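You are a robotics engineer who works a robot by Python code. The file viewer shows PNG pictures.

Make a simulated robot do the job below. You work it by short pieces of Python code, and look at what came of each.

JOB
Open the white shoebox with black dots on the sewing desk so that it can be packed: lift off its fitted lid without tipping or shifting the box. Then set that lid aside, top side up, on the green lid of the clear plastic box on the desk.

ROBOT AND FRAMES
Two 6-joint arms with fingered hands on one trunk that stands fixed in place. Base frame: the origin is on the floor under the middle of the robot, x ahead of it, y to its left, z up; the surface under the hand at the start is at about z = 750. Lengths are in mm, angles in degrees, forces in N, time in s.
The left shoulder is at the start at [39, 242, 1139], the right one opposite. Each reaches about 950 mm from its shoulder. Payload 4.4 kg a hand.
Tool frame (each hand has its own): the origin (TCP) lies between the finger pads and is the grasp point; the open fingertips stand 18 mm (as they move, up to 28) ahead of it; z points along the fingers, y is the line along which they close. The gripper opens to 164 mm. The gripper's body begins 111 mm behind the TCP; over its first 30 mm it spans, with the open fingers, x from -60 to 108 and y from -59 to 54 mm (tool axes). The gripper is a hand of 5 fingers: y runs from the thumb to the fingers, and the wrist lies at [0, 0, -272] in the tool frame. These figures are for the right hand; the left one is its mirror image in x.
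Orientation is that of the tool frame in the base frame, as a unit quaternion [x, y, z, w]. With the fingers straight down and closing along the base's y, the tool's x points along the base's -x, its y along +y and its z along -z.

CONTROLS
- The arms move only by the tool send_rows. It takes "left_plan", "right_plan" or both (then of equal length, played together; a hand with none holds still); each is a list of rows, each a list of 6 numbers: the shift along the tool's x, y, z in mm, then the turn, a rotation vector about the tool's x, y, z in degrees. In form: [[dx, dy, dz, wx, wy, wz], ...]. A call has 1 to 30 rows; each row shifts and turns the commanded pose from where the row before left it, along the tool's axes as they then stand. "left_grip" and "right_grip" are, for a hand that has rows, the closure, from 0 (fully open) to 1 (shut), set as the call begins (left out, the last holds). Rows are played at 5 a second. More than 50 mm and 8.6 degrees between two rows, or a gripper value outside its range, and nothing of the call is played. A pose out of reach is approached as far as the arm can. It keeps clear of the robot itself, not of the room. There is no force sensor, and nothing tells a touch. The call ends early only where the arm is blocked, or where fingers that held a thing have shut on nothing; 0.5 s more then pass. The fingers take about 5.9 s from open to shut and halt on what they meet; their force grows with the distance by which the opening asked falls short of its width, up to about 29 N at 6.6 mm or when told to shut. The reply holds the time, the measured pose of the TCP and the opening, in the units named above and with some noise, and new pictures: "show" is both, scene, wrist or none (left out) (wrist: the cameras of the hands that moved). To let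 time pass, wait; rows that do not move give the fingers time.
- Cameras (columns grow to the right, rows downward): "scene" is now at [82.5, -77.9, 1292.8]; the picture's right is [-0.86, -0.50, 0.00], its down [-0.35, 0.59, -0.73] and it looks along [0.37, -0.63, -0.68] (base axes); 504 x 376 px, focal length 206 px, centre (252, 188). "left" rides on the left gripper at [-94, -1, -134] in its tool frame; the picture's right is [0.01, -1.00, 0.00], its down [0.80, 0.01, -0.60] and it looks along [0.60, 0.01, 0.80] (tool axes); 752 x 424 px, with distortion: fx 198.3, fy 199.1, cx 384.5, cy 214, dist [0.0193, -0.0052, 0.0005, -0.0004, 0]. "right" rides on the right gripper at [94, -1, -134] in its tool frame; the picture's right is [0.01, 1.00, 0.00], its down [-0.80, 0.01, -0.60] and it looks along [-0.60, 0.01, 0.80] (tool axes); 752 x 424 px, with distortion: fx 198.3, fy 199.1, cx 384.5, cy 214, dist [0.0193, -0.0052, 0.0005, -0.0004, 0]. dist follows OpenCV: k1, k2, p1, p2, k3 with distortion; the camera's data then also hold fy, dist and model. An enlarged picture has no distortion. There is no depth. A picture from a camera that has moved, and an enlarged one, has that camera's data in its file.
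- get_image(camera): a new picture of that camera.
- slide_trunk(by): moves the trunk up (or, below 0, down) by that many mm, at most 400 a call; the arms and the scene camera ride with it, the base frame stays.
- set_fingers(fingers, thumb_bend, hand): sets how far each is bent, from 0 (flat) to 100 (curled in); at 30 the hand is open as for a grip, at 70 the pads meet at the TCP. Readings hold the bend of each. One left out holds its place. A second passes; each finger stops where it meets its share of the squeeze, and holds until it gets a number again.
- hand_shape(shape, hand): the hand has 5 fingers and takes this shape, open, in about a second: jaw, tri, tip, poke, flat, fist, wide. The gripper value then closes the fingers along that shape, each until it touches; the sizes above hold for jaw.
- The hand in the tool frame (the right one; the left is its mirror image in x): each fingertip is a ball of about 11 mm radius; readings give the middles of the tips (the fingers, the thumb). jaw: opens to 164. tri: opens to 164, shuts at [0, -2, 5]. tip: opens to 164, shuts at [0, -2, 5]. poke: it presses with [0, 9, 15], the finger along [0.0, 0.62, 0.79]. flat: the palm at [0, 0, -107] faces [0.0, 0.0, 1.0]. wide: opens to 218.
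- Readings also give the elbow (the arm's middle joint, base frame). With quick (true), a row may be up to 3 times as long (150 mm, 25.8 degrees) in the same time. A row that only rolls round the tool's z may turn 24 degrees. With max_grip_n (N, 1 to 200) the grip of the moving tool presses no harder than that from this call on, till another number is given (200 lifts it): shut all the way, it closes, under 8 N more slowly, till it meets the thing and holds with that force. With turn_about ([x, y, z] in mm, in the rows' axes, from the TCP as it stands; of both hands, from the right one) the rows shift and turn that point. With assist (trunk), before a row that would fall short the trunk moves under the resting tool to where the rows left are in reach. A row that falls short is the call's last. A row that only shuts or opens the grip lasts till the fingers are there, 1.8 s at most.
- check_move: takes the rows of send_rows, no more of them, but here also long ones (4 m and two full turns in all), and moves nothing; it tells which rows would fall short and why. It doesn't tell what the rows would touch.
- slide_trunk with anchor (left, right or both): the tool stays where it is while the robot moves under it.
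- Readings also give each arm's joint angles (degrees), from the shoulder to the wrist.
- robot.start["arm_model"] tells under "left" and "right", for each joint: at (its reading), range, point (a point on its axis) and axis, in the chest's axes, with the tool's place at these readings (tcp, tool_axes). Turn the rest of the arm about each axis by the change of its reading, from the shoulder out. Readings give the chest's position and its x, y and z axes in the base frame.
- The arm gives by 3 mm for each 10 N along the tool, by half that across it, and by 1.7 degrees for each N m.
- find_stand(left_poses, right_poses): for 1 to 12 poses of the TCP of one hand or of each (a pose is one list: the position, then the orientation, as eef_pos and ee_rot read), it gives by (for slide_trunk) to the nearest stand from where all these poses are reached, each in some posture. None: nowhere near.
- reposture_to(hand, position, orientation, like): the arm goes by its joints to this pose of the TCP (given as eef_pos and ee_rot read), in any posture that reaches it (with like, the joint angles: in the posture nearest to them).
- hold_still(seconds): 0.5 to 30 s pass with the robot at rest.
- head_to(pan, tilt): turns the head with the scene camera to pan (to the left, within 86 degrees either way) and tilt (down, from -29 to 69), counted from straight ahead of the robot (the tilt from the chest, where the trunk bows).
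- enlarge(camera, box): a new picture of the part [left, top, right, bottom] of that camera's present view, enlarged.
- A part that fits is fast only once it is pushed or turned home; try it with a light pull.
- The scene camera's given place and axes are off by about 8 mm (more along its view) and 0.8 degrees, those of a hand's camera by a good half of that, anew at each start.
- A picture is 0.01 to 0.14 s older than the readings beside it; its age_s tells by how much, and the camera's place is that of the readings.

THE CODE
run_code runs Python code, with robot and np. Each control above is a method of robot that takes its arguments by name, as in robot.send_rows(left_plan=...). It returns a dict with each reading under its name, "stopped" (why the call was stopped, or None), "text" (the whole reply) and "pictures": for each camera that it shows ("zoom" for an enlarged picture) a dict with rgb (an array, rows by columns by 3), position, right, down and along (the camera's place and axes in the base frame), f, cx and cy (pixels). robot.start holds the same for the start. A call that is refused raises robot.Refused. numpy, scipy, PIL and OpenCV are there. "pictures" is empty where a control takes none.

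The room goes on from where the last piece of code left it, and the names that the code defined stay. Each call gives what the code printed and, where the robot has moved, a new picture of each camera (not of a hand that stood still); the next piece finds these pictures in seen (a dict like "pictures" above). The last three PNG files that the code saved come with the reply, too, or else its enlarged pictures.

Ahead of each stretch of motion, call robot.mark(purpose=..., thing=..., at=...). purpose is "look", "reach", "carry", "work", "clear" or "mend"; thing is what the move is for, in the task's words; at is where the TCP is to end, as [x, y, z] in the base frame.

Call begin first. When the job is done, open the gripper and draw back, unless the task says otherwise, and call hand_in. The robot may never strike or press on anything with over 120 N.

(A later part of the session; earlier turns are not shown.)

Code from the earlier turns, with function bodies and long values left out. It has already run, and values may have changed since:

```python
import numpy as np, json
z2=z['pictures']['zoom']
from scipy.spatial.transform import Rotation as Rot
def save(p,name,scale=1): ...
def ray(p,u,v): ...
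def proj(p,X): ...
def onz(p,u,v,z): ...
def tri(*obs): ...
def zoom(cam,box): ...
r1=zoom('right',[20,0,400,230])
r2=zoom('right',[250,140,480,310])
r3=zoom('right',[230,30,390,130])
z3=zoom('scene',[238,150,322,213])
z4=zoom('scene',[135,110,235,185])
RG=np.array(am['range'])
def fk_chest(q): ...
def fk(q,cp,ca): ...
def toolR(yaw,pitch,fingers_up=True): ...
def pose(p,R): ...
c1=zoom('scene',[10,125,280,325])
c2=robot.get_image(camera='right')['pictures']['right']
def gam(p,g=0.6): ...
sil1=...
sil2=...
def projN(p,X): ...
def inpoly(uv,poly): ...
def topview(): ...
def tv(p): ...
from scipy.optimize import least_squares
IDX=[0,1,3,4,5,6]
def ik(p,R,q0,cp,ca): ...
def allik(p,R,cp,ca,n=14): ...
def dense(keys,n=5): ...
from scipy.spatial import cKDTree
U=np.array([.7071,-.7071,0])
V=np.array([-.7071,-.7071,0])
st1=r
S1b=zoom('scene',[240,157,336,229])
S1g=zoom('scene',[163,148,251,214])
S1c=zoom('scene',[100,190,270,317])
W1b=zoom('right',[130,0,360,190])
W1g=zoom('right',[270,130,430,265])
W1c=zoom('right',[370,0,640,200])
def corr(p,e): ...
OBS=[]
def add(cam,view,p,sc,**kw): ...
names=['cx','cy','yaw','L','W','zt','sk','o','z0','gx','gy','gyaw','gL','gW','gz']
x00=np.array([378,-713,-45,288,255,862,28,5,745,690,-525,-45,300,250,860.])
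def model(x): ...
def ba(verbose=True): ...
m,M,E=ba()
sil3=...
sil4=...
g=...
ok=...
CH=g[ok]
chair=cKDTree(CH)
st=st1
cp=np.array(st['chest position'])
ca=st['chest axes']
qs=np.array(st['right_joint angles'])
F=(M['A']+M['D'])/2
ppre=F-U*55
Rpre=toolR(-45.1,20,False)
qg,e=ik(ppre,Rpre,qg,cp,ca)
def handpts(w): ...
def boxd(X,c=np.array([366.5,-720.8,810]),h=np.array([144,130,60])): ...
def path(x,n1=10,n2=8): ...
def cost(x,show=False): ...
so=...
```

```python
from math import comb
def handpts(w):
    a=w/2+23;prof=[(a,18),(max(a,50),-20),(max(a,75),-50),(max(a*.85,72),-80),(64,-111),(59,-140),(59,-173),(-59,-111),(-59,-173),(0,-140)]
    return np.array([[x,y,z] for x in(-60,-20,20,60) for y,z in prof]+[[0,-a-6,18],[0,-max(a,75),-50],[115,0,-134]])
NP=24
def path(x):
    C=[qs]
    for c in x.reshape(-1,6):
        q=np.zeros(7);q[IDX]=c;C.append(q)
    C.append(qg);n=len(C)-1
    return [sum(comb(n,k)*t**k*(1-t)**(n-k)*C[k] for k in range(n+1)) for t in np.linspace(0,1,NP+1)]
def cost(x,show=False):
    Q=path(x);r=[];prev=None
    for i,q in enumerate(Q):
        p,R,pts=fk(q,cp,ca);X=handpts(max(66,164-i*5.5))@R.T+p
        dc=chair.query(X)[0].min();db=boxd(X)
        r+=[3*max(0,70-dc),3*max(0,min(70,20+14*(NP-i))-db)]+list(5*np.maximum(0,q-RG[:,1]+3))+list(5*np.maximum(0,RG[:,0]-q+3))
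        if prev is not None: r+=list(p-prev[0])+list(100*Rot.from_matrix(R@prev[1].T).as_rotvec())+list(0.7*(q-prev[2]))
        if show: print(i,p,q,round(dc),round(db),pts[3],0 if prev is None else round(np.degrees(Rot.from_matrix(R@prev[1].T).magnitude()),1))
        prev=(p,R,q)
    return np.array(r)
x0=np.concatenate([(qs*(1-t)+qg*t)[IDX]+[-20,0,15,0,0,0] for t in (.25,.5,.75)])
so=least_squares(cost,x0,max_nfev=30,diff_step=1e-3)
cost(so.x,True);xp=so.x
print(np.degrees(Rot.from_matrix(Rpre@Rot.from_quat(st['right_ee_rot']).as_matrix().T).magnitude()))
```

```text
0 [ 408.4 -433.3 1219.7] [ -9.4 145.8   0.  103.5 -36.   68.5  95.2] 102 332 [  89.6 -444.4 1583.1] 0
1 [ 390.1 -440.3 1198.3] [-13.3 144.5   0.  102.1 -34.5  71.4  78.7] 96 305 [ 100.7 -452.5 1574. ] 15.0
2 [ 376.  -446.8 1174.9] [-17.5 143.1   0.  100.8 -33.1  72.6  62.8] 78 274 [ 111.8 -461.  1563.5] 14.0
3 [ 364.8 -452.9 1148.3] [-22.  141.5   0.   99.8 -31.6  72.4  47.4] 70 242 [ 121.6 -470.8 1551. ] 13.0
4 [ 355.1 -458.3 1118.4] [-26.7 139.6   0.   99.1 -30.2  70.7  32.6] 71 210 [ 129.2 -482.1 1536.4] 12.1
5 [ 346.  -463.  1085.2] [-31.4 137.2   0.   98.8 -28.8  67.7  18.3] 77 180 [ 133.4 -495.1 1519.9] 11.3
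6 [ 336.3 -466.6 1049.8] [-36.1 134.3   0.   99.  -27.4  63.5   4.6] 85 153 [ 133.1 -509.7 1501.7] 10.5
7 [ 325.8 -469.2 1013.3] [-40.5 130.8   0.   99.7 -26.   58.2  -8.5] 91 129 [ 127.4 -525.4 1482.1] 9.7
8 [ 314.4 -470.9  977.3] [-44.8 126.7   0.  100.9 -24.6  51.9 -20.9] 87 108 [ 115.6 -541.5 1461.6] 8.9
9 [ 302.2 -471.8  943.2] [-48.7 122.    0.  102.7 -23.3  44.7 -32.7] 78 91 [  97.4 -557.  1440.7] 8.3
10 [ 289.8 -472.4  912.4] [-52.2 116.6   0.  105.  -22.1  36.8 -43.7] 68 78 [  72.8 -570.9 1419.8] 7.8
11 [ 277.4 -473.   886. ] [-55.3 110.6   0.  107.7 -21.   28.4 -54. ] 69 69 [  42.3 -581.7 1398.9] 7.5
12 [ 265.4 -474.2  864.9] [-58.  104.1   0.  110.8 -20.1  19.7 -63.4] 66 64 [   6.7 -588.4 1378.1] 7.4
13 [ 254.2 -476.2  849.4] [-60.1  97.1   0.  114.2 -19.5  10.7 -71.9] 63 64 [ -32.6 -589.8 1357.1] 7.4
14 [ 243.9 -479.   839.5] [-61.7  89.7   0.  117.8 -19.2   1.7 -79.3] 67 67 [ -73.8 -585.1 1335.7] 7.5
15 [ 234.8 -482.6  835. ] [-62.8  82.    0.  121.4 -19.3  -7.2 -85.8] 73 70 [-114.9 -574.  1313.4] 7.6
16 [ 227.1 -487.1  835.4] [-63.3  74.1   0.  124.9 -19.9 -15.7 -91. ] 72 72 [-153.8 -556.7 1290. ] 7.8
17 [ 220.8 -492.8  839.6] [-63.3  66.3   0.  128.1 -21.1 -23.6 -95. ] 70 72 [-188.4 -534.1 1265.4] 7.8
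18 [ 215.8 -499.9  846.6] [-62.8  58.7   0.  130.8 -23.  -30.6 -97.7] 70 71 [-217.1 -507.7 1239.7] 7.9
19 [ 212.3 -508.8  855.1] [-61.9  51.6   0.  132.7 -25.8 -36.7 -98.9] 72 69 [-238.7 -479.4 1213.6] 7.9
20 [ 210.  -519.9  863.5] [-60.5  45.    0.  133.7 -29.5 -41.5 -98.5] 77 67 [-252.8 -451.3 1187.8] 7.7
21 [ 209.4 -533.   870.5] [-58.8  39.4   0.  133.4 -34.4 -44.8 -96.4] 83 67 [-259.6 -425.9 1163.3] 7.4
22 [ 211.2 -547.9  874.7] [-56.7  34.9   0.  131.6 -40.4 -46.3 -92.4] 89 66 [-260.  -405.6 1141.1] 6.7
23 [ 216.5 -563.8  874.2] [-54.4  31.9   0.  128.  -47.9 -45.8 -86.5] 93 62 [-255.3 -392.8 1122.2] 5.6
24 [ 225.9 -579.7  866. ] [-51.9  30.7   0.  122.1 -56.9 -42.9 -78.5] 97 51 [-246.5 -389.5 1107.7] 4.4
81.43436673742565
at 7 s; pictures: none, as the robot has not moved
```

```python
NP=20
def cost(x,show=False):
    Q=path(x);r=[];prev=None;tot=np.zeros(2)
    for i,q in enumerate(Q):
        p,R,pts=fk(q,cp,ca);X=handpts(max(66,164-i*5.5))@R.T+p
        dc=chair.query(X)[0].min();db=boxd(X)
        r+=[3*max(0,65-dc),3*max(0,min(60,25+14*(NP-i))-db)]+list(5*np.maximum(0,q-RG[:,1]+3))+list(5*np.maximum(0,RG[:,0]-q+4))
        an=0
        if prev is not None:
            w=Rot.from_matrix(R@prev[1].T).as_rotvec();an=np.degrees(np.linalg.norm(w));tot+=[np.linalg.norm(p-prev[0]),an]
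            r+=list(p-prev[0])+list(250*w)+list(0.5*(q-prev[2]))
        if show: print(i,p,q,round(dc),round(db),R[:,2].round(2).tolist(),round(an,1))
        prev=(p,R,q)
    if show: print(tot)
    return np.array(r)
so=least_squares(cost,xp,max_nfev=60,diff_step=1e-3)
cost(so.x,True);xp2=so.x;print(so.cost)
```

```text
0 [ 408.4 -433.3 1219.7] [ -9.4 145.8   0.  103.5 -36.   68.5  95.2] 102 332 [0.02, 0.0, -1.0] 0
1 [ 391.  -448.1 1192.3] [ -6.2 132.7   0.  104.5 -43.1  72.7  88.1] 103 294 [0.0, 0.1, -0.99] 11.0
2 [ 378.3 -457.4 1160.8] [ -6.3 124.5   0.  104.5 -47.4  75.3  79.6] 89 256 [-0.02, 0.17, -0.98] 9.7
3 [ 364.7 -465.1 1129.1] [ -8.9 119.8   0.  103.9 -49.2  76.3  69.9] 71 219 [-0.07, 0.22, -0.97] 8.9
4 [ 349.2 -471.3 1097.9] [-13.4 117.5   0.  103.1 -49.   75.5  59.2] 65 184 [-0.11, 0.26, -0.96] 8.4
5 [ 332.5 -474.8 1066.9] [-19.2 116.8   0.  102.5 -47.2  73.2  47.7] 62 150 [-0.14, 0.31, -0.94] 8.0
6 [ 315.9 -474.6 1035.2] [-25.8 116.7   0.  102.2 -44.2  69.1  35.4] 66 117 [-0.15, 0.36, -0.92] 7.8
7 [ 300.1 -470.7 1002.2] [-32.8 116.6   0.  102.4 -40.3  63.6  22.7] 70 87 [-0.14, 0.41, -0.9] 7.6
8 [ 285.4 -464.5  968.3] [-39.7 116.    0.  103.3 -36.   56.6   9.7] 68 65 [-0.1, 0.46, -0.88] 7.5
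9 [ 271.6 -457.8  934.6] [-46.2 114.2   0.  104.9 -31.6  48.3  -3.4] 63 56 [-0.03, 0.5, -0.87] 7.5
10 [ 258.6 -453.2  902.9] [-52.1 111.2   0.  107.2 -27.3  39.  -16.3] 61 59 [0.08, 0.51, -0.86] 7.7
11 [ 246.1 -452.4  875.2] [-57.  106.6   0.  110.1 -23.6  28.8 -28.8] 63 63 [0.2, 0.49, -0.85] 8.1
12 [ 234.  -456.3  853. ] [-60.9 100.4   0.  113.5 -20.7  18.1 -40.7] 65 67 [0.33, 0.42, -0.84] 8.7
13 [ 222.6 -464.2  837.4] [-63.6  92.7   0.  117.2 -18.8   7.1 -51.7] 68 70 [0.45, 0.32, -0.83] 9.3
14 [ 213.2 -474.7  828.9] [-65.   83.7   0.  120.9 -18.4  -3.8 -61.5] 68 71 [0.55, 0.18, -0.82] 9.8
15 [ 207.2 -487.1  827.2] [-65.2  73.8   0.  124.4 -19.5 -14.2 -69.8] 66 69 [0.62, 0.02, -0.78] 10.1
16 [ 205.3 -501.4  831.6] [-64.2  63.4   0.  127.2 -22.5 -23.7 -76.4] 64 64 [0.67, -0.14, -0.73] 10.3
17 [ 206.8 -518.5  840.3] [-62.2  53.1   0.  128.9 -27.5 -31.8 -80.8] 68 56 [0.69, -0.31, -0.66] 10.4
18 [ 210.4 -538.3  851.1] [-59.3  43.6   0.  129.  -34.8 -38.1 -82.9] 78 50 [0.68, -0.46, -0.57] 10.3
19 [ 215.9 -559.5  860.9] [-55.8  35.8   0.  127.  -44.5 -42.  -82.3] 91 49 [0.67, -0.58, -0.46] 9.6
20 [ 225.9 -579.7  866. ] [-51.9  30.7   0.  122.1 -56.9 -42.9 -78.5] 97 51 [0.66, -0.67, -0.34] 8.5
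[570.1 179.2]
32202.596276009568
at 7 s; pictures: none, as the robot has not moved
```

```python
best=None
for x0 in ([-10,115,95,-50,55,60, -30,95,80,-80,-10,20, -45,55,100,-70,-35,-40],[-10,115,100,-70,55,70, -30,85,95,-130,-10,70, -45,55,110,-100,-35,-10]):
    so=least_squares(cost,np.array(x0,float),max_nfev=50,diff_step=1e-3)
    print(so.cost)
    if best is None or so.cost<best.cost: best=so
cost(best.x,True);xp3=best.x
```

```text
32265.509453455932
22709.08312708143
0 [ 408.4 -433.3 1219.7] [ -9.4 145.8   0.  103.5 -36.   68.5  95.2] 102 332 [0.02, 0.0, -1.0] 0
1 [ 421.9 -441.  1186.3] [-13.3 143.6   0.  104.  -37.1  62.4  90.5] 86 298 [0.05, 0.03, -1.0] 4.6
2 [ 435.4 -452.6 1151.8] [-18.1 142.1   0.  104.2 -38.3  55.6  86.4] 76 264 [0.09, 0.04, -0.99] 3.7
3 [ 446.9 -465.6 1116. ] [-23.3 141.1   0.  104.3 -39.3  48.1  82.5] 70 231 [0.14, 0.05, -0.99] 3.6
4 [ 454.9 -477.7 1079.1] [-28.8 140.1   0.  104.7 -39.9  39.9  78.1] 65 197 [0.19, 0.05, -0.98] 3.9
5 [ 458.2 -487.3 1042.4] [-34.3 138.9   0.  105.4 -40.   31.2  72.9] 63 164 [0.24, 0.06, -0.97] 4.3
6 [ 456.5 -494.1 1007.4] [-39.7 137.3   0.  106.7 -39.3  22.   66.6] 67 133 [0.3, 0.08, -0.95] 4.7
7 [ 449.5 -498.8  976.1] [-44.7 135.    0.  108.6 -38.   12.6  59. ] 68 107 [0.37, 0.09, -0.92] 5.1
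8 [ 437.6 -503.   950. ] [-49.2 132.    0.  111.  -35.9   3.   50. ] 64 85 [0.44, 0.09, -0.89] 5.4
9 [ 421.2 -508.5  930.4] [-53.2 128.    0.  114.1 -33.3  -6.6  39.5] 62 67 [0.52, 0.07, -0.85] 5.6
10 [ 400.1 -516.3  917. ] [-56.4 123.    0.  117.6 -30.3 -16.   27.7] 65 55 [0.58, 0.03, -0.81] 5.9
11 [ 374.6 -526.2  909.1] [-58.9 117.1   0.  121.5 -27.1 -25.   14.7] 63 52 [0.63, -0.04, -0.77] 6.2
12 [ 345.2 -536.2  905.1] [-60.6 110.    0.  125.6 -23.9 -33.3   0.7] 63 53 [0.66, -0.13, -0.74] 6.6
13 [ 314.2 -544.   903.6] [-61.6 102.    0.  129.5 -21.2 -40.8 -13.7] 62 59 [0.66, -0.23, -0.71] 6.6
14 [ 284.8 -547.9  903.4] [-61.7  93.2   0.  133.1 -19.3 -47.1 -28.2] 63 66 [0.65, -0.31, -0.69] 6.3
15 [ 261.  -548.3  903.7] [-61.2  83.5   0.  135.9 -18.8 -51.9 -42.3] 65 69 [0.63, -0.38, -0.67] 5.6
16 [ 245.2 -548.2  904.3] [-60.1  73.2   0.  137.5 -20.1 -55.  -55.1] 69 72 [0.63, -0.44, -0.64] 5.0
17 [ 237.6 -551.5  904.4] [-58.4  62.5   0.  137.5 -23.8 -56.  -66.1] 73 75 [0.63, -0.5, -0.59] 5.0
18 [ 234.9 -560.7  902.3] [-56.4  51.7   0.  135.3 -30.7 -54.6 -74.3] 80 75 [0.64, -0.57, -0.52] 6.0
19 [ 232.2 -573.6  893.2] [-54.2  41.    0.  130.4 -41.5 -50.3 -78.8] 87 61 [0.65, -0.63, -0.43] 7.1
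20 [ 225.9 -579.7  866. ] [-51.9  30.7   0.  122.1 -56.9 -42.9 -78.5] 97 51 [0.66, -0.67, -0.34] 7.5
[566.3 108.5]
at 7 s; pictures: none, as the robot has not moved
```

```python
def cost2(x):
    Q=np.array(path(x))
    gd=[max(0,55-boxd(handpts(max(66,164-i*5.5))@fk(q,cp,ca)[1].T+fk(q,cp,ca)[0],np.array([667,-526,812]),np.array([149,120,62]))) for i,q in enumerate(Q)]
    return np.r_[cost(x),8*np.maximum(0,-57-Q[:,0]),8*np.maximum(0,Q[:,3]-133),3*np.array(gd)]
so=least_squares(cost2,xp3,max_nfev=30,diff_step=1e-3);xp4=so.x;cost(xp4,True)
def cur(st): return np.array(st['right_eef_pos']),Rot.from_quat(st['right_ee_rot']).as_matrix()
def rows_from(p0,R0,poses):
    rows=[]
    for p,R in poses:
        rows.append([float(a) for a in np.r_[R0.T@(p-p0),np.degrees(Rot.from_matrix(R0.T@R).as_rotvec())]]);p0,R0=p,R
    return rows
p0,R0=cur(st);Q=path(xp4);off=p0-fk(qs,cp,ca)[0]
poses=[(fk(q,cp,ca)[0]+off*min(1,(NP-i)/8),Rot.from_matrix(fk(q,cp,ca)[1]).as_matrix()) for i,q in enumerate(Q)][1:]
rows=rows_from(p0,R0,poses);print(np.round(rows,1))
print(robot.check_move(right_plan=rows))
```

```text
0 [ 408.4 -433.3 1219.7] [ -9.4 145.8   0.  103.5 -36.   68.5  95.2] 102 332 [0.02, 0.0, -1.0] 0
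1 [ 426.4 -450.1 1187.6] [-16.  144.7   0.  100.4 -34.   63.8  87. ] 94 297 [0.03, 0.05, -1.0] 4.3
2 [ 441.9 -464.2 1152.6] [-22.3 144.2   0.   98.8 -32.1  57.6  80. ] 88 261 [0.06, 0.07, -1.0] 3.7
3 [ 454.3 -474.9 1115.8] [-28.1 143.9   0.   98.4 -30.1  50.2  73.7] 80 226 [0.11, 0.08, -0.99] 3.8
4 [ 462.8 -482.2 1078.5] [-33.4 143.5   0.   99.2 -28.1  41.8  67.7] 70 193 [0.16, 0.09, -0.98] 4.1
5 [ 466.6 -486.8 1042.3] [-38.2 142.7   0.  101.  -25.9  32.8  61.5] 65 162 [0.22, 0.1, -0.97] 4.4
6 [ 465.2 -489.9 1008.8] [-42.5 141.3   0.  103.5 -23.7  23.3  54.8] 66 135 [0.28, 0.1, -0.95] 4.7
7 [ 458.4 -493.   979.6] [-46.2 139.1   0.  106.7 -21.5  13.5  47.4] 66 112 [0.35, 0.1, -0.93] 4.8
8 [ 446.5 -497.5  955.6] [-49.4 135.9   0.  110.3 -19.3   3.8  39.1] 66 92 [0.42, 0.08, -0.9] 5.0
9 [ 429.8 -503.9  937.1] [-52.1 131.6   0.  114.1 -17.1  -5.6  29.8] 62 74 [0.49, 0.05, -0.87] 5.1
10 [ 408.8 -512.2  923.6] [-54.2 126.3   0.  118.1 -15.3 -14.7  19.6] 62 60 [0.55, 0.0, -0.84] 5.2
11 [ 384.4 -521.5  914.3] [-55.8 119.7   0.  121.9 -13.8 -23.    8.5] 64 54 [0.59, -0.06, -0.81] 5.4
12 [ 358.  -530.5  908.2] [-56.9 112.1   0.  125.5 -12.9 -30.6  -3.3] 62 53 [0.62, -0.13, -0.77] 5.5
13 [ 331.6 -538.2  904. ] [-57.6 103.4   0.  128.6 -12.7 -37.2 -15.6] 63 57 [0.64, -0.2, -0.74] 5.5
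14 [ 307.2 -544.4  901.1] [-57.7  93.9   0.  131.1 -13.6 -42.6 -28. ] 61 59 [0.65, -0.27, -0.71] 5.5
15 [ 286.4 -549.7  898.7] [-57.5  83.6   0.  132.8 -15.7 -46.7 -40.3] 63 61 [0.66, -0.34, -0.68] 5.5
16 [ 269.7 -555.5  896.4] [-56.9  72.8   0.  133.4 -19.4 -49.3 -51.8] 64 62 [0.66, -0.4, -0.63] 5.7
17 [ 256.5 -562.9  893.5] [-56.   61.8   0.  132.9 -25.1 -50.4 -62.1] 69 63 [0.67, -0.48, -0.58] 6.2
18 [ 245.1 -571.8  889.1] [-54.8  50.9   0.  130.9 -32.9 -49.7 -70.4] 79 59 [0.67, -0.55, -0.5] 6.9
19 [ 234.6 -579.2  881.2] [-53.4  40.4   0.  127.4 -43.4 -47.3 -76.2] 88 56 [0.66, -0.62, -0.42] 7.5
20 [ 225.9 -579.7  866. ] [-51.9  30.7   0.  122.1 -56.9 -42.9 -78.5] 97 51 [0.66, -0.67, -0.34] 7.9
[552.1 106.8]
[[-17.6 -16.9  32.2  -2.5  -1.3  -3.3]
 [-13.4 -16.5  34.8  -1.2  -1.9  -2.9]
 [ -8.5 -14.3  36.7  -0.5  -2.6  -2.7]
 [ -2.8 -11.   37.2  -0.   -3.1  -2.7]
 [  3.6  -7.4  35.8   0.3  -3.5  -2.6]
 [ 10.   -4.1  31.9   0.8  -3.8  -2.5]
 [ 15.8  -1.6  25.6   1.4  -4.   -2.4]
 [ 20.6  -0.   17.7   2.3  -3.8  -2.3]
 [ 24.1   0.8   9.1   3.2  -3.3  -2.3]
 [ 26.3   1.3   1.    4.   -2.4  -2.4]
 [ 27.1   1.7  -5.6   4.5  -1.4  -2.6]
 [ 26.6   2.4 -10.    4.7  -0.3  -2.9]
 [ 25.1   3.3 -12.7   4.5   0.5  -3.2]
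 [ 22.2   3.7 -12.7   4.3   1.   -3.3]
 [ 19.    3.3 -10.9   4.2   1.2  -3.3]
 [ 16.4   2.   -7.9   4.5   1.3  -3.3]
 [ 15.3   0.7  -4.5   5.    1.6  -3.3]
 [ 15.3   1.2  -1.3   5.5   2.   -3.6]
 [ 14.4   5.5   0.7   5.7   2.2  -4.4]
 [  8.6  15.3   0.5   5.2   1.5  -5.8]]
{'stopped': None, 'text': "right hand would fall short: row 9, 12, 13, 14, 15, 16 (row 9: the arm can't take that pose from this posture; short by 17.0 mm and 3.0 degrees; another posture of the arm reaches the last pose; with assist the robot looks for a place from which the rows are in reach)\nright fingertips at the last pose, as now bent (base frame): [[174.0, -592.0, 778.0], [195.0, -572.0, 778.0], [215.0, -552.0, 778.0], [235.0, -531.0, 778.0], [248.0, -605.0, 957.0]]", 'right hand would fall short': "row 9, 12, 13, 14, 15, 16 (row 9: the arm can't take that pose from this posture; short by 17.0 mm and 3.0 degrees; another posture of the arm reaches the last pose; with assist the robot looks for a place from which the rows are in reach)", 'right fingertips at the last pose, as now bent (base frame)': [[174.0, -592.0, 778.0], [195.0, -572.0, 778.0], [215.0, -552.0, 778.0], [235.0, -531.0, 778.0], [248.0, -605.0, 957.0]], 'pictures': {}}
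at 7 s; pictures: scene
```

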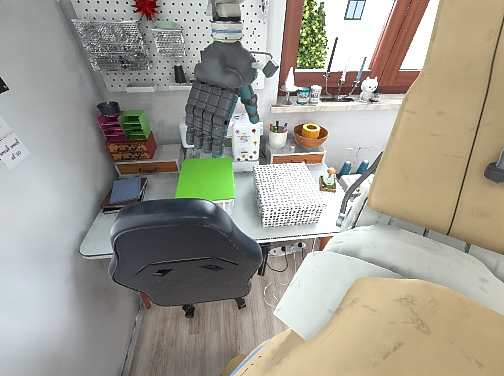

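```python
NP=40;Q=path(xp4)
poses=[(fk(q,cp,ca)[0]+off*min(1,(NP-i)/16),Rot.from_matrix(fk(q,cp,ca)[1]).as_matrix()) for i,q in enumerate(Q)]
def show(r):
    print({k:r[k] for k in ('stopped','clock','right_eef_pos','right_ee_rot','right_gripper_width','right_bend','right_fingertips','right_joint angles','right_elbow','chest position')})
robot.mark(purpose='reach',thing='lid of the dotted shoebox',at=[float(a) for a in ppre])
r=robot.send_rows(right_plan=rows_from(p0,R0,poses[1:14]),right_grip=0.6);show(r);st=r
print(Q[13],poses[13][0])
```

```text
{'stopped': None, 'clock': 10.5, 'right_eef_pos': [466.6, -491.3, 990.8], 'right_ee_rot': [-0.148, 0.974, 0.025, 0.169], 'right_gripper_width': 64.9, 'right_bend': [54.0, 54.0], 'right_fingertips': [[42.3, 43.7, 6.8], [13.6, 43.8, 7.2], [-14.1, 43.6, 6.2], [-43.1, 43.8, 7.4], [0.0, -46.9, 3.2]], 'right_joint angles': [-44.5, 140.3, 0.0, 105.2, -23.2, 17.7, 51.8], 'right_elbow': [165.5, -488.7, 1502.3], 'chest position': [7.8, -0.6, 1299.6]}
[-44.4 140.3   0.  105.  -22.6  18.4  51.2] [ 466.8 -490.5  991.5]
at 11 s; pictures: scene, right
```

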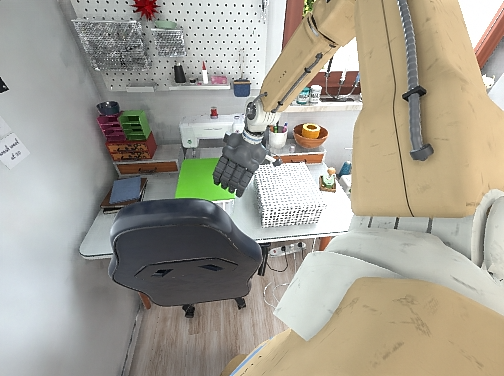

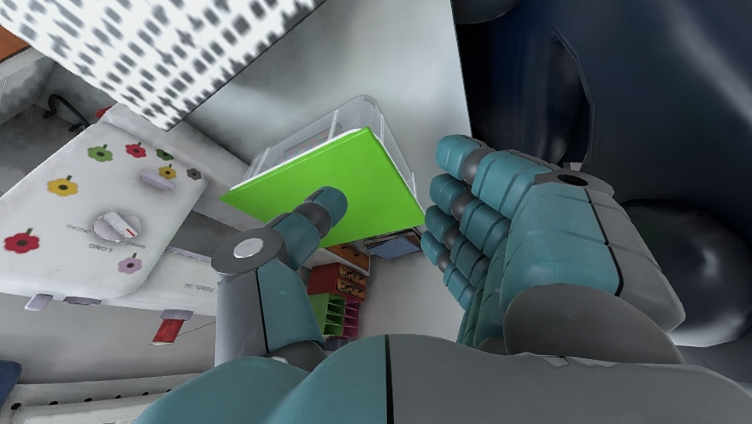

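```python
S2h=zoom('scene',[170,105,300,202]);W2g=zoom('right',[140,70,440,260]);W2=seen['right'];W2f=zoom('right',[410,110,690,320]);st2=st
save(S2h,'a.png',2);save(W2g,'b.png',1.5);save(gam(W2f,.8),'c.png',1.5)
```

```text
at 11 s; pictures: a.png, b.png, c.png
```

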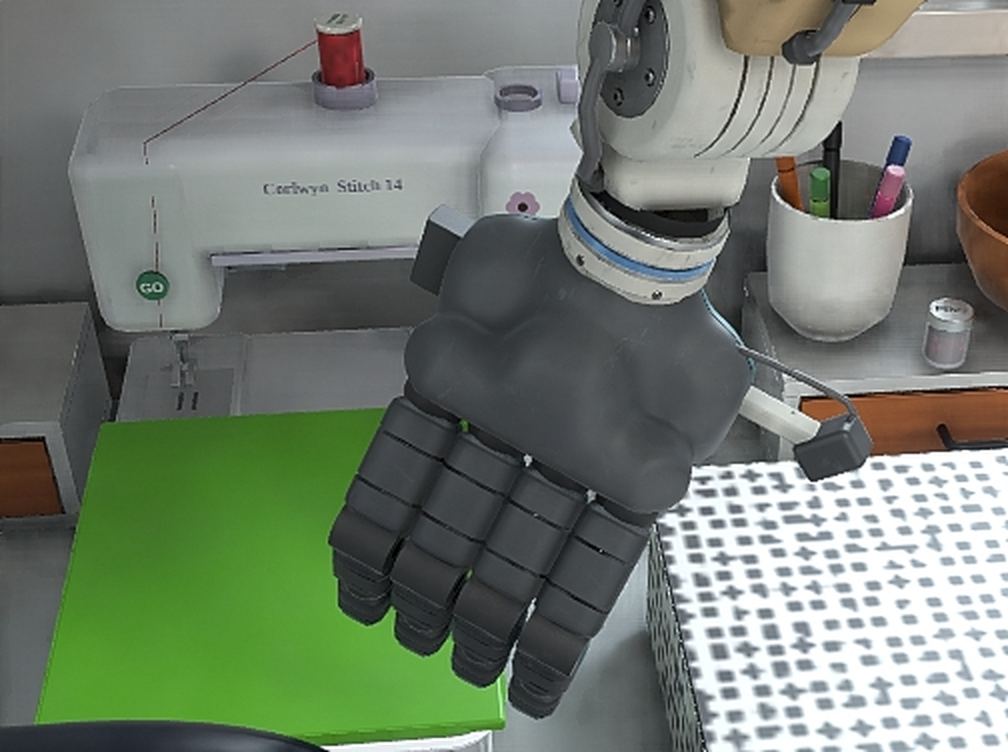

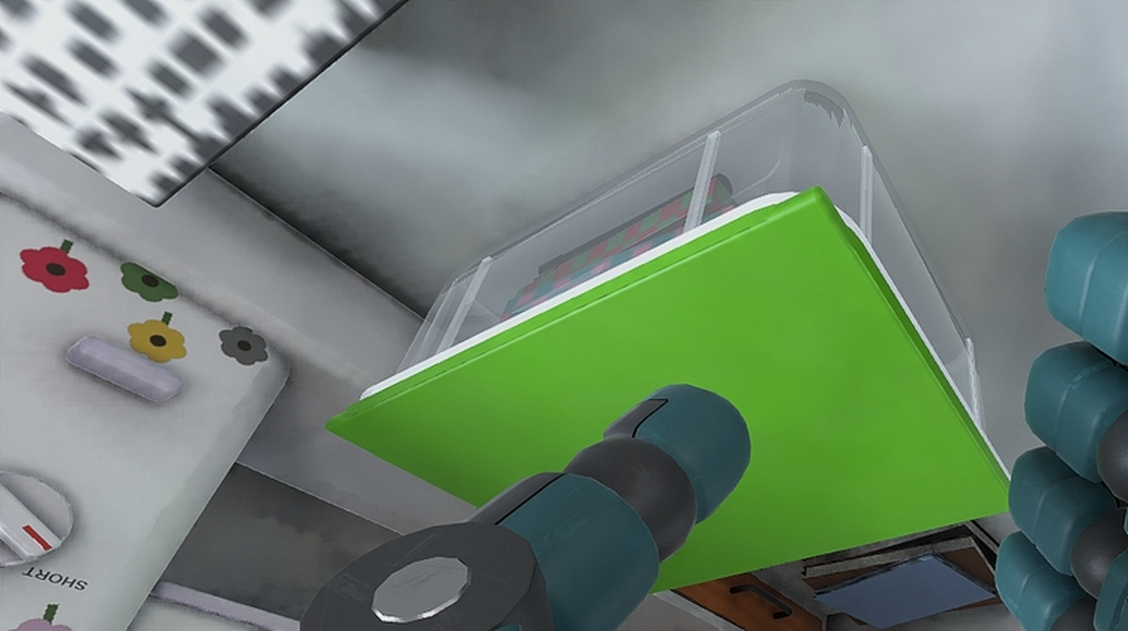

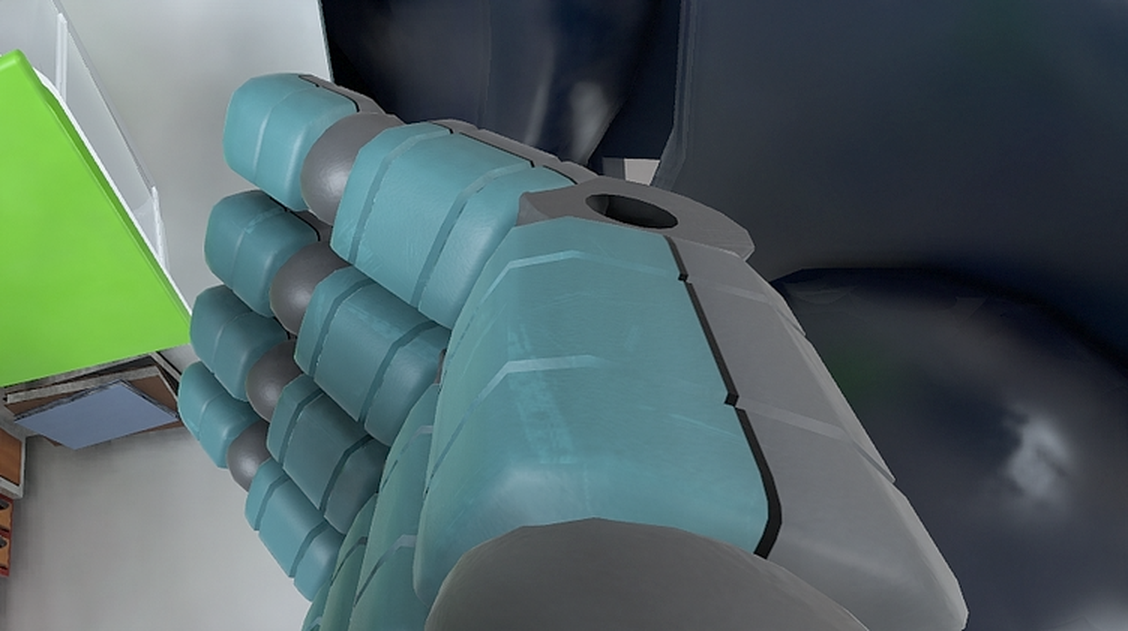

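```python
qn=np.array(st['right_joint angles']);k=20
cl=[]
for t in np.linspace(0,1,9):
    p,R,_=fk(qn*(1-t)+Q[k]*t,cp,ca);X=np.vstack([handpts(66),[[x,90,-60] for x in(-57,0,57)]])@R.T+p
    cl.append((round(chair.query(X)[0].min()),round(boxd(X))))
print(cl);assert np.min(cl)>35
r=robot.reposture_to(hand='right',position=[float(a) for a in poses[k][0]],orientation=[float(a) for a in Rot.from_matrix(poses[k][1]).as_quat()],like=[float(a) for a in Q[k]]);show(r);st=r
print(Q[k],poses[k][0])
rows=rows_from(*cur(st),poses[k+1:]);print(robot.check_move(right_plan=rows)['text'])
for p,R in poses[k+1::2]:
    X=np.vstack([handpts(66),[[x,90,-60] for x in(-57,0,57)]])@R.T+p;print(round(chair.query(X)[0].min()),round(boxd(X)),round(X[:,2].min()),end=' | ')
```

```text
[(84, 120), (79, 109), (73, 98), (69, 87), (66, 77), (65, 68), (63, 58), (60, 50), (55, 42)]
{'stopped': None, 'clock': 12.0, 'right_eef_pos': [415.5, -512.1, 917.9], 'right_ee_rot': [-0.195, 0.939, -0.058, 0.278], 'right_gripper_width': 65.0, 'right_bend': [54.0, 54.0], 'right_fingertips': [[42.3, 43.7, 6.8], [13.6, 43.8, 7.2], [-14.1, 43.6, 6.2], [-43.1, 43.8, 7.4], [0.0, -46.9, 3.2]], 'right_joint angles': [-56.8, 130.2, 0.0, 117.4, -25.7, -16.6, 33.0], 'right_elbow': [137.8, -534.1, 1452.3], 'chest position': [7.1, -0.8, 1299.0]}
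[-54.2 126.3   0.  118.1 -15.3 -14.7  19.6] [ 413.1 -511.3  921.5]
right hand would fall short: row 7 (row 7: joint 1 at its end (1 is at the shoulder); short by 6.0 mm and 1.0 degrees; another posture of the arm reaches the last pose; with assist the robot looks for a place from which the rows are in reach)
right fingertips at the last pose, as now bent (base frame): [[188.0, -604.0, 826.0], [208.0, -583.0, 826.0], [228.0, -563.0, 826.0], [248.0, -543.0, 826.0], [237.0, -593.0, 913.0]]
51 37 857 | 48 38 845 | 53 39 837 | 49 46 832 | 50 53 828 | 52 56 826 | 60 59 824 | 70 60 822 | 79 57 819 | 92 55 811 |
at 12 s; pictures: scene, right
```

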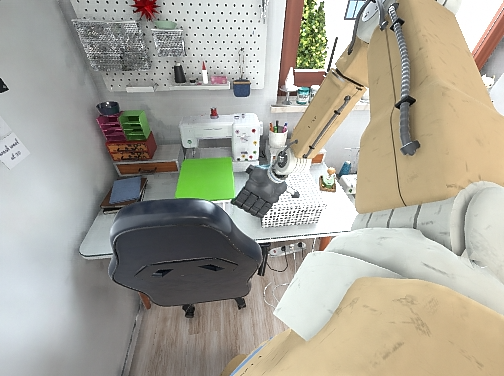

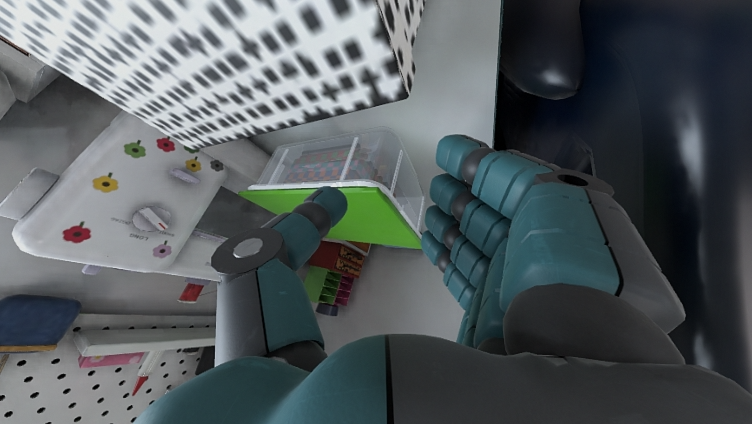

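```python
W3a=zoom('right',[330,20,470,130]);W3b=zoom('right',[140,100,300,210]);W3g=zoom('right',[330,160,460,265]);st3=st
save(W3a,'a.png',1.5);save(W3b,'b.png',1.5);save(W3g,'c.png',1.5)
def slerp(Ra,Rb,t): return Ra@Rot.from_rotvec(t*Rot.from_matrix(Ra.T@Rb).as_rotvec()).as_matrix()
HP=np.vstack([handpts(66),[[x,90,-60] for x in(-57,0,57)],[[0,-90,-58]]])
p0,R0=cur(st)
for a in (0.1,0.2,0.3):
    ps=[]
    for i in range(21,41):
        t=(i-20)/20;p,R=poses[i]
        ps.append((p+(p0-poses[20][0])*(1-t),slerp(R,Rpre,a*min(1,t*3))))
    q=np.array(st['right_joint angles']);o=[]
    for p,R in ps[::2]:
        q,e=ik(p,R,q,cp,ca);X=HP@R.T+p;o.append((round(q[0]),round(q[3]),round(q[5]),round(chair.query(X)[0].min()),round(boxd(X))))
    print(a,o,robot.check_move(right_plan=rows_from(p0,R0,ps))['text'][:120])
```

```text
0.1 [(-60, 119, -23, 51, 35), (-65, 123, -35, 45, 34), (-66, 127, -43, 46, 35), (-66, 131, -48, 42, 42), (-52, 132, -48, 46, 51), (-54, 133, -50, 49, 57), (-54, 133, -51, 58, 60), (-54, 132, -50, 69, 59), (-54, 129, -48, 79, 56), (-53, 125, -45, 92, 55)] right hand would fall short: row 5, 6, 7, 9, 10, 11, 12, 13, 14, 15 (row 5: joint 1 at its end (1 is at the shoulder); s
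0.2 [(-60, 119, -24, 50, 34), (-66, 124, -39, 43, 31), (-66, 129, -47, 41, 33), (-66, 132, -52, 37, 39), (-50, 133, -51, 41, 49), (-52, 133, -52, 46, 55), (-53, 133, -51, 57, 58), (-53, 131, -50, 68, 58), (-53, 129, -48, 80, 55), (-52, 125, -45, 93, 55)] right hand would fall short: row 4, 5, 6, 7, 9, 10, 11, 12, 13, 14, 15, 16, 17, 18, 19, 20 (row 4: joint 1 at its end (1
0.3 [(-61, 120, -26, 49, 33), (-66, 125, -42, 39, 29), (-66, 130, -50, 37, 30), (-66, 133, -55, 33, 37), (-48, 133, -53, 38, 47), (-50, 133, -53, 44, 53), (-52, 133, -52, 57, 57), (-53, 131, -50, 68, 57), (-53, 128, -48, 81, 55), (-52, 125, -45, 93, 55)] right hand would fall short: row 4, 5, 6, 7, 9, 11, 12, 13, 14, 15, 16, 17, 18, 19, 20 (row 4: joint 1 at its end (1 is
at 12 s; pictures: scene, a.png, b.png, c.png
```

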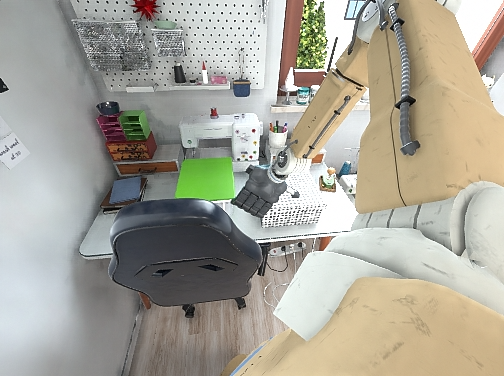

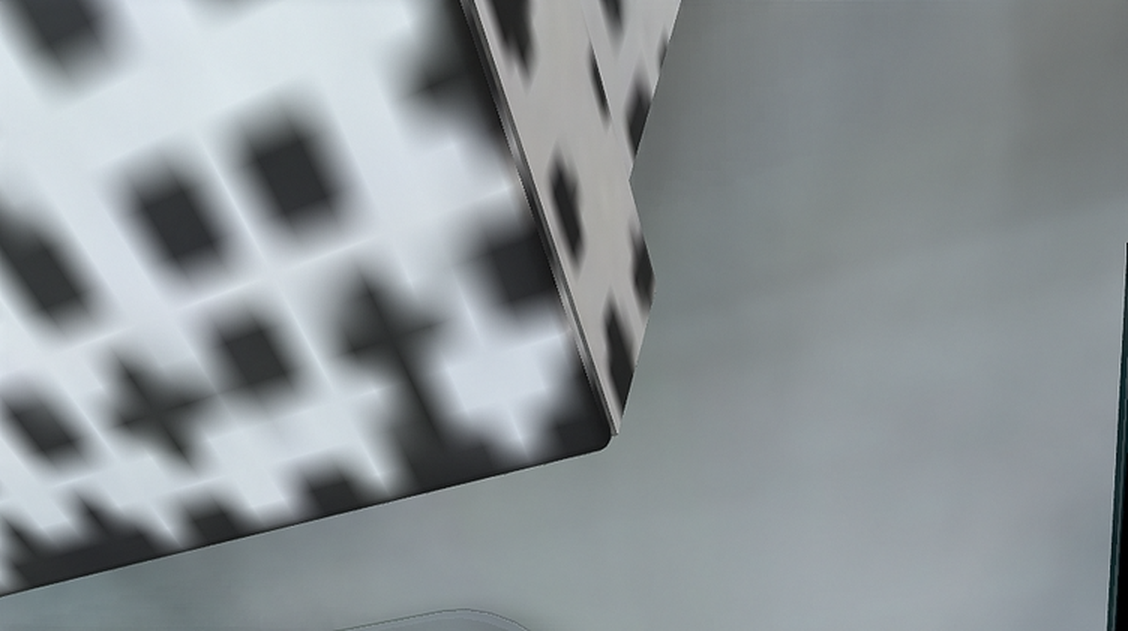

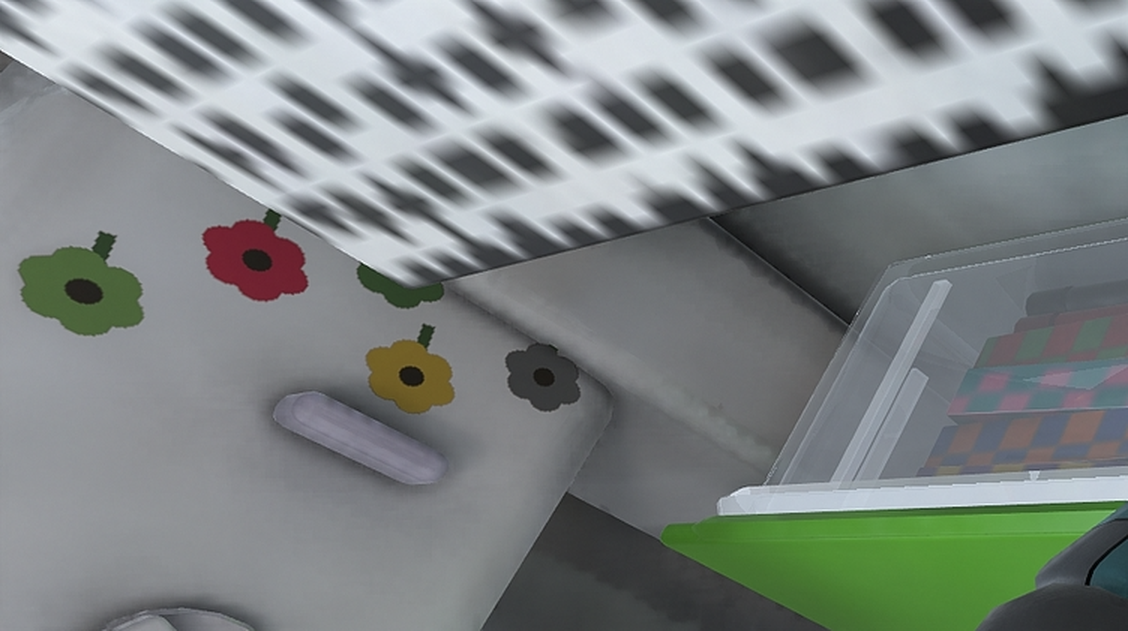

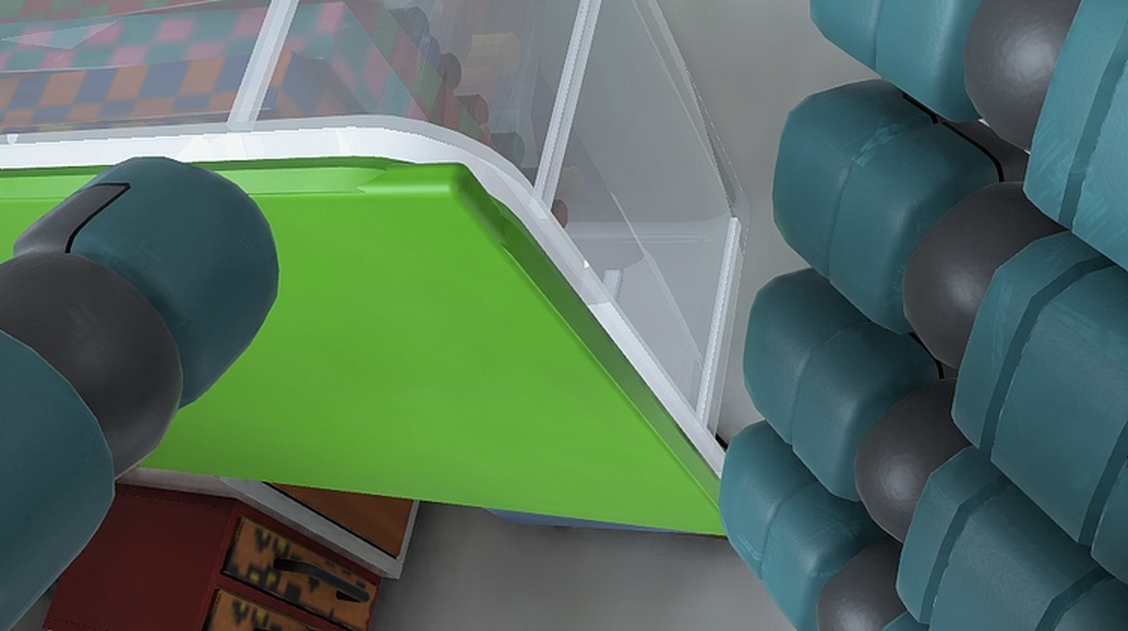

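```python
add(1,'w2',W2g,1.5,B=(156,208),GA=(817,192),GB=(324,429),GD=(1012,511))
add(1,'w3',W3a,1.5,A=(615,446),As=(656,281));add(1,'w3',W3b,1.5,B=(415,290),GB=(660,541));add(1,'w3',W3g,1.5,GA=(460,176),GD=(735,538))
m,M,E=ba();F=(M['A']+M['D'])/2;print(F)
def boxd(X,c=None,h=np.array([144,130,60])):
    if c is None: c=np.array([m['cx'],m['cy'],m['zt']-60])
    d=X-c;l=np.abs(np.stack([d@U,d@V,d[:,2]],-1))-h
    return (np.linalg.norm(np.maximum(l,0),axis=1)+np.minimum(l.max(1),0)).min()
qn=np.array(st['right_joint angles']);cp=np.array(st['chest position']);ca=st['chest axes']
print(fk(qn,cp,ca)[0],st['right_eef_pos'])
for k in (30,32,34,36,38,40):
    cl=[]
    for t in np.linspace(0,1,11):
        p,R,_=fk(qn*(1-t)+Q[k]*t,cp,ca);X=HP@R.T+p
        cl.append((round(chair.query(X)[0].min()),round(boxd(X)),round(X[:,2].min())))
    print(k,cl)
```

```text
s0 A [-0.4  1.1 -1.4]
   w0 GD [ 0.8 -0.6  0.6]
   w0 GC [-1.  -2.6 -0.8]
   w1 GB [-0.9 -1.7  0.3]
   w1 GC [-0.2  1.2 -0.6]
   w1 GD [ 1.4 -0.8  0.8]
   w2 GD [-2.2  1.8 -1.5]
   w3 GA [1.  0.  1.8]
   w3 GD [-1.1  1.2 -1.4]
{'cx': (367.5, 2.3), 'cy': (-722.2, 2.8), 'yaw': (-45.2, 0.2), 'L': (289.4, 1.5), 'W': (259.8, 1.3), 'zt': (867.1, 2.1), 'sk': (27.5, 0.5), 'o': (4.5, 0.3), 'z0': (747.6, 2.4), 'gx': (670.8, 1.9), 'gy': (-528.4, 2.8), 'gyaw': (-45.3, 0.3), 'gL': (297.9, 2.1), 'gW': (240.6, 1.6), 'gz': (870.1, 2.3)}
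[3.47, -0.71, -1.61, 0.33, 0.77, -0.48, -0.5, -0.48, 3.98, -0.04, 0.23, 0.26] 29.182542295270434
[ 265.6 -619.6  867.1]
[ 411.4 -511.9  921.3] [415.5, -512.1, 917.9]
30 [(56, 44, 864), (54, 37, 859), (53, 32, 855), (55, 32, 851), (57, 33, 847), (59, 31, 844), (60, 35, 841), (57, 40, 838), (56, 45, 835), (55, 53, 832), (52, 59, 829)]
32 [(56, 44, 864), (54, 35, 859), (55, 29, 854), (58, 28, 850), (61, 27, 846), (63, 28, 842), (60, 33, 838), (58, 38, 835), (58, 45, 832), (56, 55, 829), (58, 62, 827)]
34 [(56, 44, 864), (55, 33, 858), (58, 26, 853), (62, 24, 848), (66, 22, 844), (65, 24, 840), (63, 27, 836), (62, 33, 833), (61, 42, 830), (61, 53, 827), (67, 65, 825)]
36 [(56, 44, 864), (57, 29, 858), (62, 21, 852), (68, 17, 847), (71, 15, 842), (69, 15, 838), (67, 18, 834), (67, 24, 831), (65, 33, 828), (70, 47, 825), (76, 62, 822)]
38 [(56, 44, 864), (59, 26, 858), (66, 15, 852), (74, 9, 846), (76, 5, 841), (73, 4, 836), (72, 6, 831), (72, 12, 828), (74, 23, 824), (79, 39, 821), (87, 59, 818)]
40 [(56, 44, 864), (63, 21, 858), (72, 8, 851), (82, -1, 845), (82, -6, 838), (80, -8, 832), (79, -6, 826), (80, 2, 821), (83, 15, 816), (90, 35, 808), (97, 55, 803)]
at 12 s; pictures: none, as the robot has not moved
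```

```python
def handsph(w):
    S=[]
    def cap(a,b,r0,r1,n=6):
        for t in np.linspace(0,1,n): S.append(np.r_[np.array(a)*(1-t)+np.array(b)*t,r0*(1-t)+r1*t])
    for x in (-43,-14,14,43):
        cap([x,w/2+11,7],[x,76,-60],11,15);cap([x,76,-60],[x,45,-125],16,18)
    cap([0,-w/2-14,3],[0,-73,-58],14,17);cap([0,-73,-58],[0,-40,-125],18,18)
    for x in (-42,-14,14,42):
        for y in (-36,0,36):
            for z in (-130,-155): S.append([x,y,z,24])
    cap([0,0,-180],[0,0,-272],42,55,5);cap([60,0,-150],[97,0,-138],10,20,3)
    return np.array(S)
def boxdist(X,c,h):
    d=X-c;l=np.abs(np.stack([d@U,d@V,d[:,2]],-1))-h
    return np.linalg.norm(np.maximum(l,0),axis=1)+np.minimum(l.max(1),0)
def clear(p,R,w=65):
    S=handsph(w);X=S[:,:3]@R.T+p
    return (round((chair.query(X)[0]-S[:,3]).min()),round((boxdist(X,np.array([m['cx'],m['cy'],m['zt']-60]),np.array([m['L']/2,m['W']/2,60]))-S[:,3]).min()))
pt=poses[31][0]+[-3,8,3];Rt=poses[31][1]
qt,e=ik(pt,Rt,Q[31],cp,ca);print(qt,e)
cl=[clear(*fk(qn*(1-t)+qt*t,cp,ca)[:2]) for t in np.linspace(0,1,11)];print(cl)
assert np.min(cl)>=22
r=robot.reposture_to(hand='right',position=[float(a) for a in pt],orientation=[float(a) for a in Rot.from_matrix(Rt).as_quat()],like=[float(a) for a in qt]);show(r);st=r
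p0,R0=cur(st)
ppre=F-U*50;ppre[2]=m['zt']-12;Rpre=toolR(m['yaw'],20,False)
ps=[(poses[i][0]+(p0-poses[31][0])*(40-i)/9+(ppre-poses[40][0])*(i-31)/9,poses[i][1]) for i in range(32,40)]+[(ppre,Rpre)]
print([clear(*a) for a in ps])
rows=rows_from(p0,R0,ps);c=robot.check_move(right_plan=rows);print(c['text'])
if 'row ' not in c['text'].split('\n')[0] and r['stopped'] is None:
    r=robot.send_rows(right_plan=rows);show(r);st=r
```

```text
[-56.2  75.9   0.  134.4 -16.1 -49.2 -49.7] 3.415506866335911e-12
[(53, 33), (53, 23), (54, 15), (56, 13), (60, 15), (60, 18), (58, 23), (55, 29), (55, 37), (51, 47), (50, 49)]
Traceback (most recent call last):
  File "code25", line 23, in <module>
    assert np.min(cl)>=22
           ^^^^^^^^^^^^^^
AssertionError
at 12 s; pictures: none, as the robot has not moved
```

```python
res=[]
for k in (28,29,30,31):
  for o in ([-5,15,10],[-10,20,10],[-10,15,20],[-5,25,15],[-15,20,0],[0,20,25]):
    pt=poses[k][0]+o;Rt=poses[k][1]
    qt,e=ik(pt,Rt,Q[k],cp,ca)
    cl=np.array([clear(*fk(qn*(1-t)+qt*t,cp,ca)[:2]) for t in np.linspace(0,1,11)])
    print(k,o,qt,round(e,1),cl.min(0))
```

```text
28 [-5, 15, 10] [-57.8  95.1   0.  134.1 -12.8 -45.7 -27.9] 0.0 [46 21]
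28 [-10, 20, 10] [-58.1  94.    0.  135.1 -13.2 -46.5 -28.8] 0.0 [42 23]
28 [-10, 15, 20] [-65.9 110.4   0.  135.  -21.7 -51.4  -6.8] 4.0 [42 26]
28 [-5, 25, 15] [-57.4  95.2   0.  136.  -11.9 -47.6 -28.8] 0.0 [40 24]
28 [-15, 20, 0] [-55.8  85.8   0.  134.3 -10.5 -44.9 -38.8] 0.0 [37 19]
28 [0, 20, 25] [-63.4 110.4   0.  135.7 -18.5 -51.2  -9.2] 3.5 [40 27]
29 [-5, 15, 10] [-57.6  89.3   0.  135.1 -13.6 -47.9 -34.9] 0.0 [45 19]
29 [-10, 20, 10] [-58.   88.1   0.  136.  -14.1 -48.5 -35.9] 0.0 [42 21]
29 [-10, 15, 20] [-66.  105.9   0.  136.1 -22.1 -53.  -12.9] 0.5 [43 25]
29 [-5, 25, 15] [-57.1  89.    0.  137.  -12.7 -49.7 -36.2] 0.0 [40 22]
29 [-15, 20, 0] [-56.4  81.2   0.  135.1 -12.6 -46.9 -43.7] 0.0 [38 19]
29 [0, 20, 25] [-65.1 108.9   0.  136.8 -20.2 -54.1 -11.4] 0.0 [41 27]
30 [-5, 15, 10] [-57.5  83.6   0.  135.8 -14.9 -49.6 -41.5] 0.0 [46 18]
30 [-10, 20, 10] [-57.9  82.3   0.  136.7 -15.4 -50.1 -42.6] 0.0 [44 20]
30 [-10, 15, 20] [-62.8  94.3   0.  137.1 -20.  -52.6 -27.5] 0.0 [46 24]
30 [-5, 25, 15] [-57.   82.9   0.  137.7 -14.  -51.5 -43.1] 0.0 [40 21]
30 [-15, 20, 0] [-56.8  76.3   0.  135.7 -14.8 -48.4 -48.8] 0.0 [41 18]
30 [0, 20, 25] [-60.4  94.2   0.  137.9 -16.9 -53.4 -30. ] 0.0 [45 23]
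31 [-5, 15, 10] [-57.3  77.8   0.  136.3 -16.7 -51.  -47.8] 0.0 [48 17]
31 [-10, 20, 10] [-57.7  76.4   0.  137.1 -17.2 -51.4 -48.9] 0.0 [46 19]
31 [-10, 15, 20] [-61.3  85.9   0.  137.6 -20.1 -53.3 -37.6] 0.0 [48 22]
31 [-5, 25, 15] [-56.8  76.9   0.  138.2 -15.9 -52.8 -49.7] 0.0 [43 19]
31 [-15, 20, 0] [-57.   71.2   0.  136.  -17.2 -49.5 -53.9] 0.0 [44 17]
31 [0, 20, 25] [-59.1  85.9   0.  138.5 -17.2 -54.5 -39.8] 0.0 [48 21]
at 12 s; pictures: none, as the robot has not moved
```

```python
k=29
pt=poses[k][0]+[-10,30,15];Rt=poses[k][1]
qt,e=ik(pt,Rt,Q[k],cp,ca);print(qt,e)
cl=[clear(*fk(qn*(1-t)+qt*t,cp,ca)[:2]) for t in np.linspace(0,1,11)];print(cl)
assert np.min(cl)>=22
ppre=F-U*50;ppre[2]=m['zt']-12;Rpre=toolR(m['yaw'],20,False)
robot.mark(purpose='reach',thing='lid of the dotted shoebox',at=[float(a) for a in ppre])
r=robot.reposture_to(hand='right',position=[float(a) for a in pt],orientation=[float(a) for a in Rot.from_matrix(Rt).as_quat()],like=[float(a) for a in qt]);show(r);st=r
p0,R0=cur(st)
ps=[(poses[i][0]+(p0-poses[k][0])*(40-i)/(40-k)+(ppre-poses[40][0])*(i-k)/(40-k),poses[i][1]) for i in range(k+1,40)]+[(ppre,Rpre)]
print([clear(*a) for a in ps])
rows=rows_from(p0,R0,ps);c=robot.check_move(right_plan=rows);print(c['text'])
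W4=robot.get_image(camera='right')['pictures']['right'];save(W4,'a.png',1.5)
```

```text
[-57.5  87.6   0.  137.9 -13.  -50.3 -37.5] 3.683567082036107e-13
[(53, 33), (49, 28), (48, 25), (46, 24), (47, 27), (46, 32), (46, 38), (42, 45), (40, 54), (39, 58), (37, 61)]
{'stopped': None, 'clock': 14.3, 'right_eef_pos': [291.3, -517.5, 912.2], 'right_ee_rot': [-0.249, 0.886, -0.256, 0.296], 'right_gripper_width': 65.0, 'right_bend': [54.0, 54.0], 'right_fingertips': [[42.3, 43.7, 6.8], [13.6, 43.8, 7.2], [-14.1, 43.6, 6.2], [-43.1, 43.8, 7.4], [0.0, -46.9, 3.2]], 'right_joint angles': [-57.3, 86.6, 0.0, 137.7, -13.0, -50.2, -38.3], 'right_elbow': [-81.4, -585.5, 1321.7], 'chest position': [6.3, -1.2, 1298.5]}
[(39, 59), (42, 58), (47, 57), (52, 56), (59, 54), (65, 52), (71, 49), (76, 46), (84, 41), (91, 36), (97, 30)]
every row is in reach
right fingertips at the last pose, as now bent (base frame): [[192.0, -608.0, 812.0], [212.0, -587.0, 812.0], [232.0, -567.0, 813.0], [253.0, -547.0, 813.0], [242.0, -597.0, 899.0]]
at 14 s; pictures: scene, right, a.png
```

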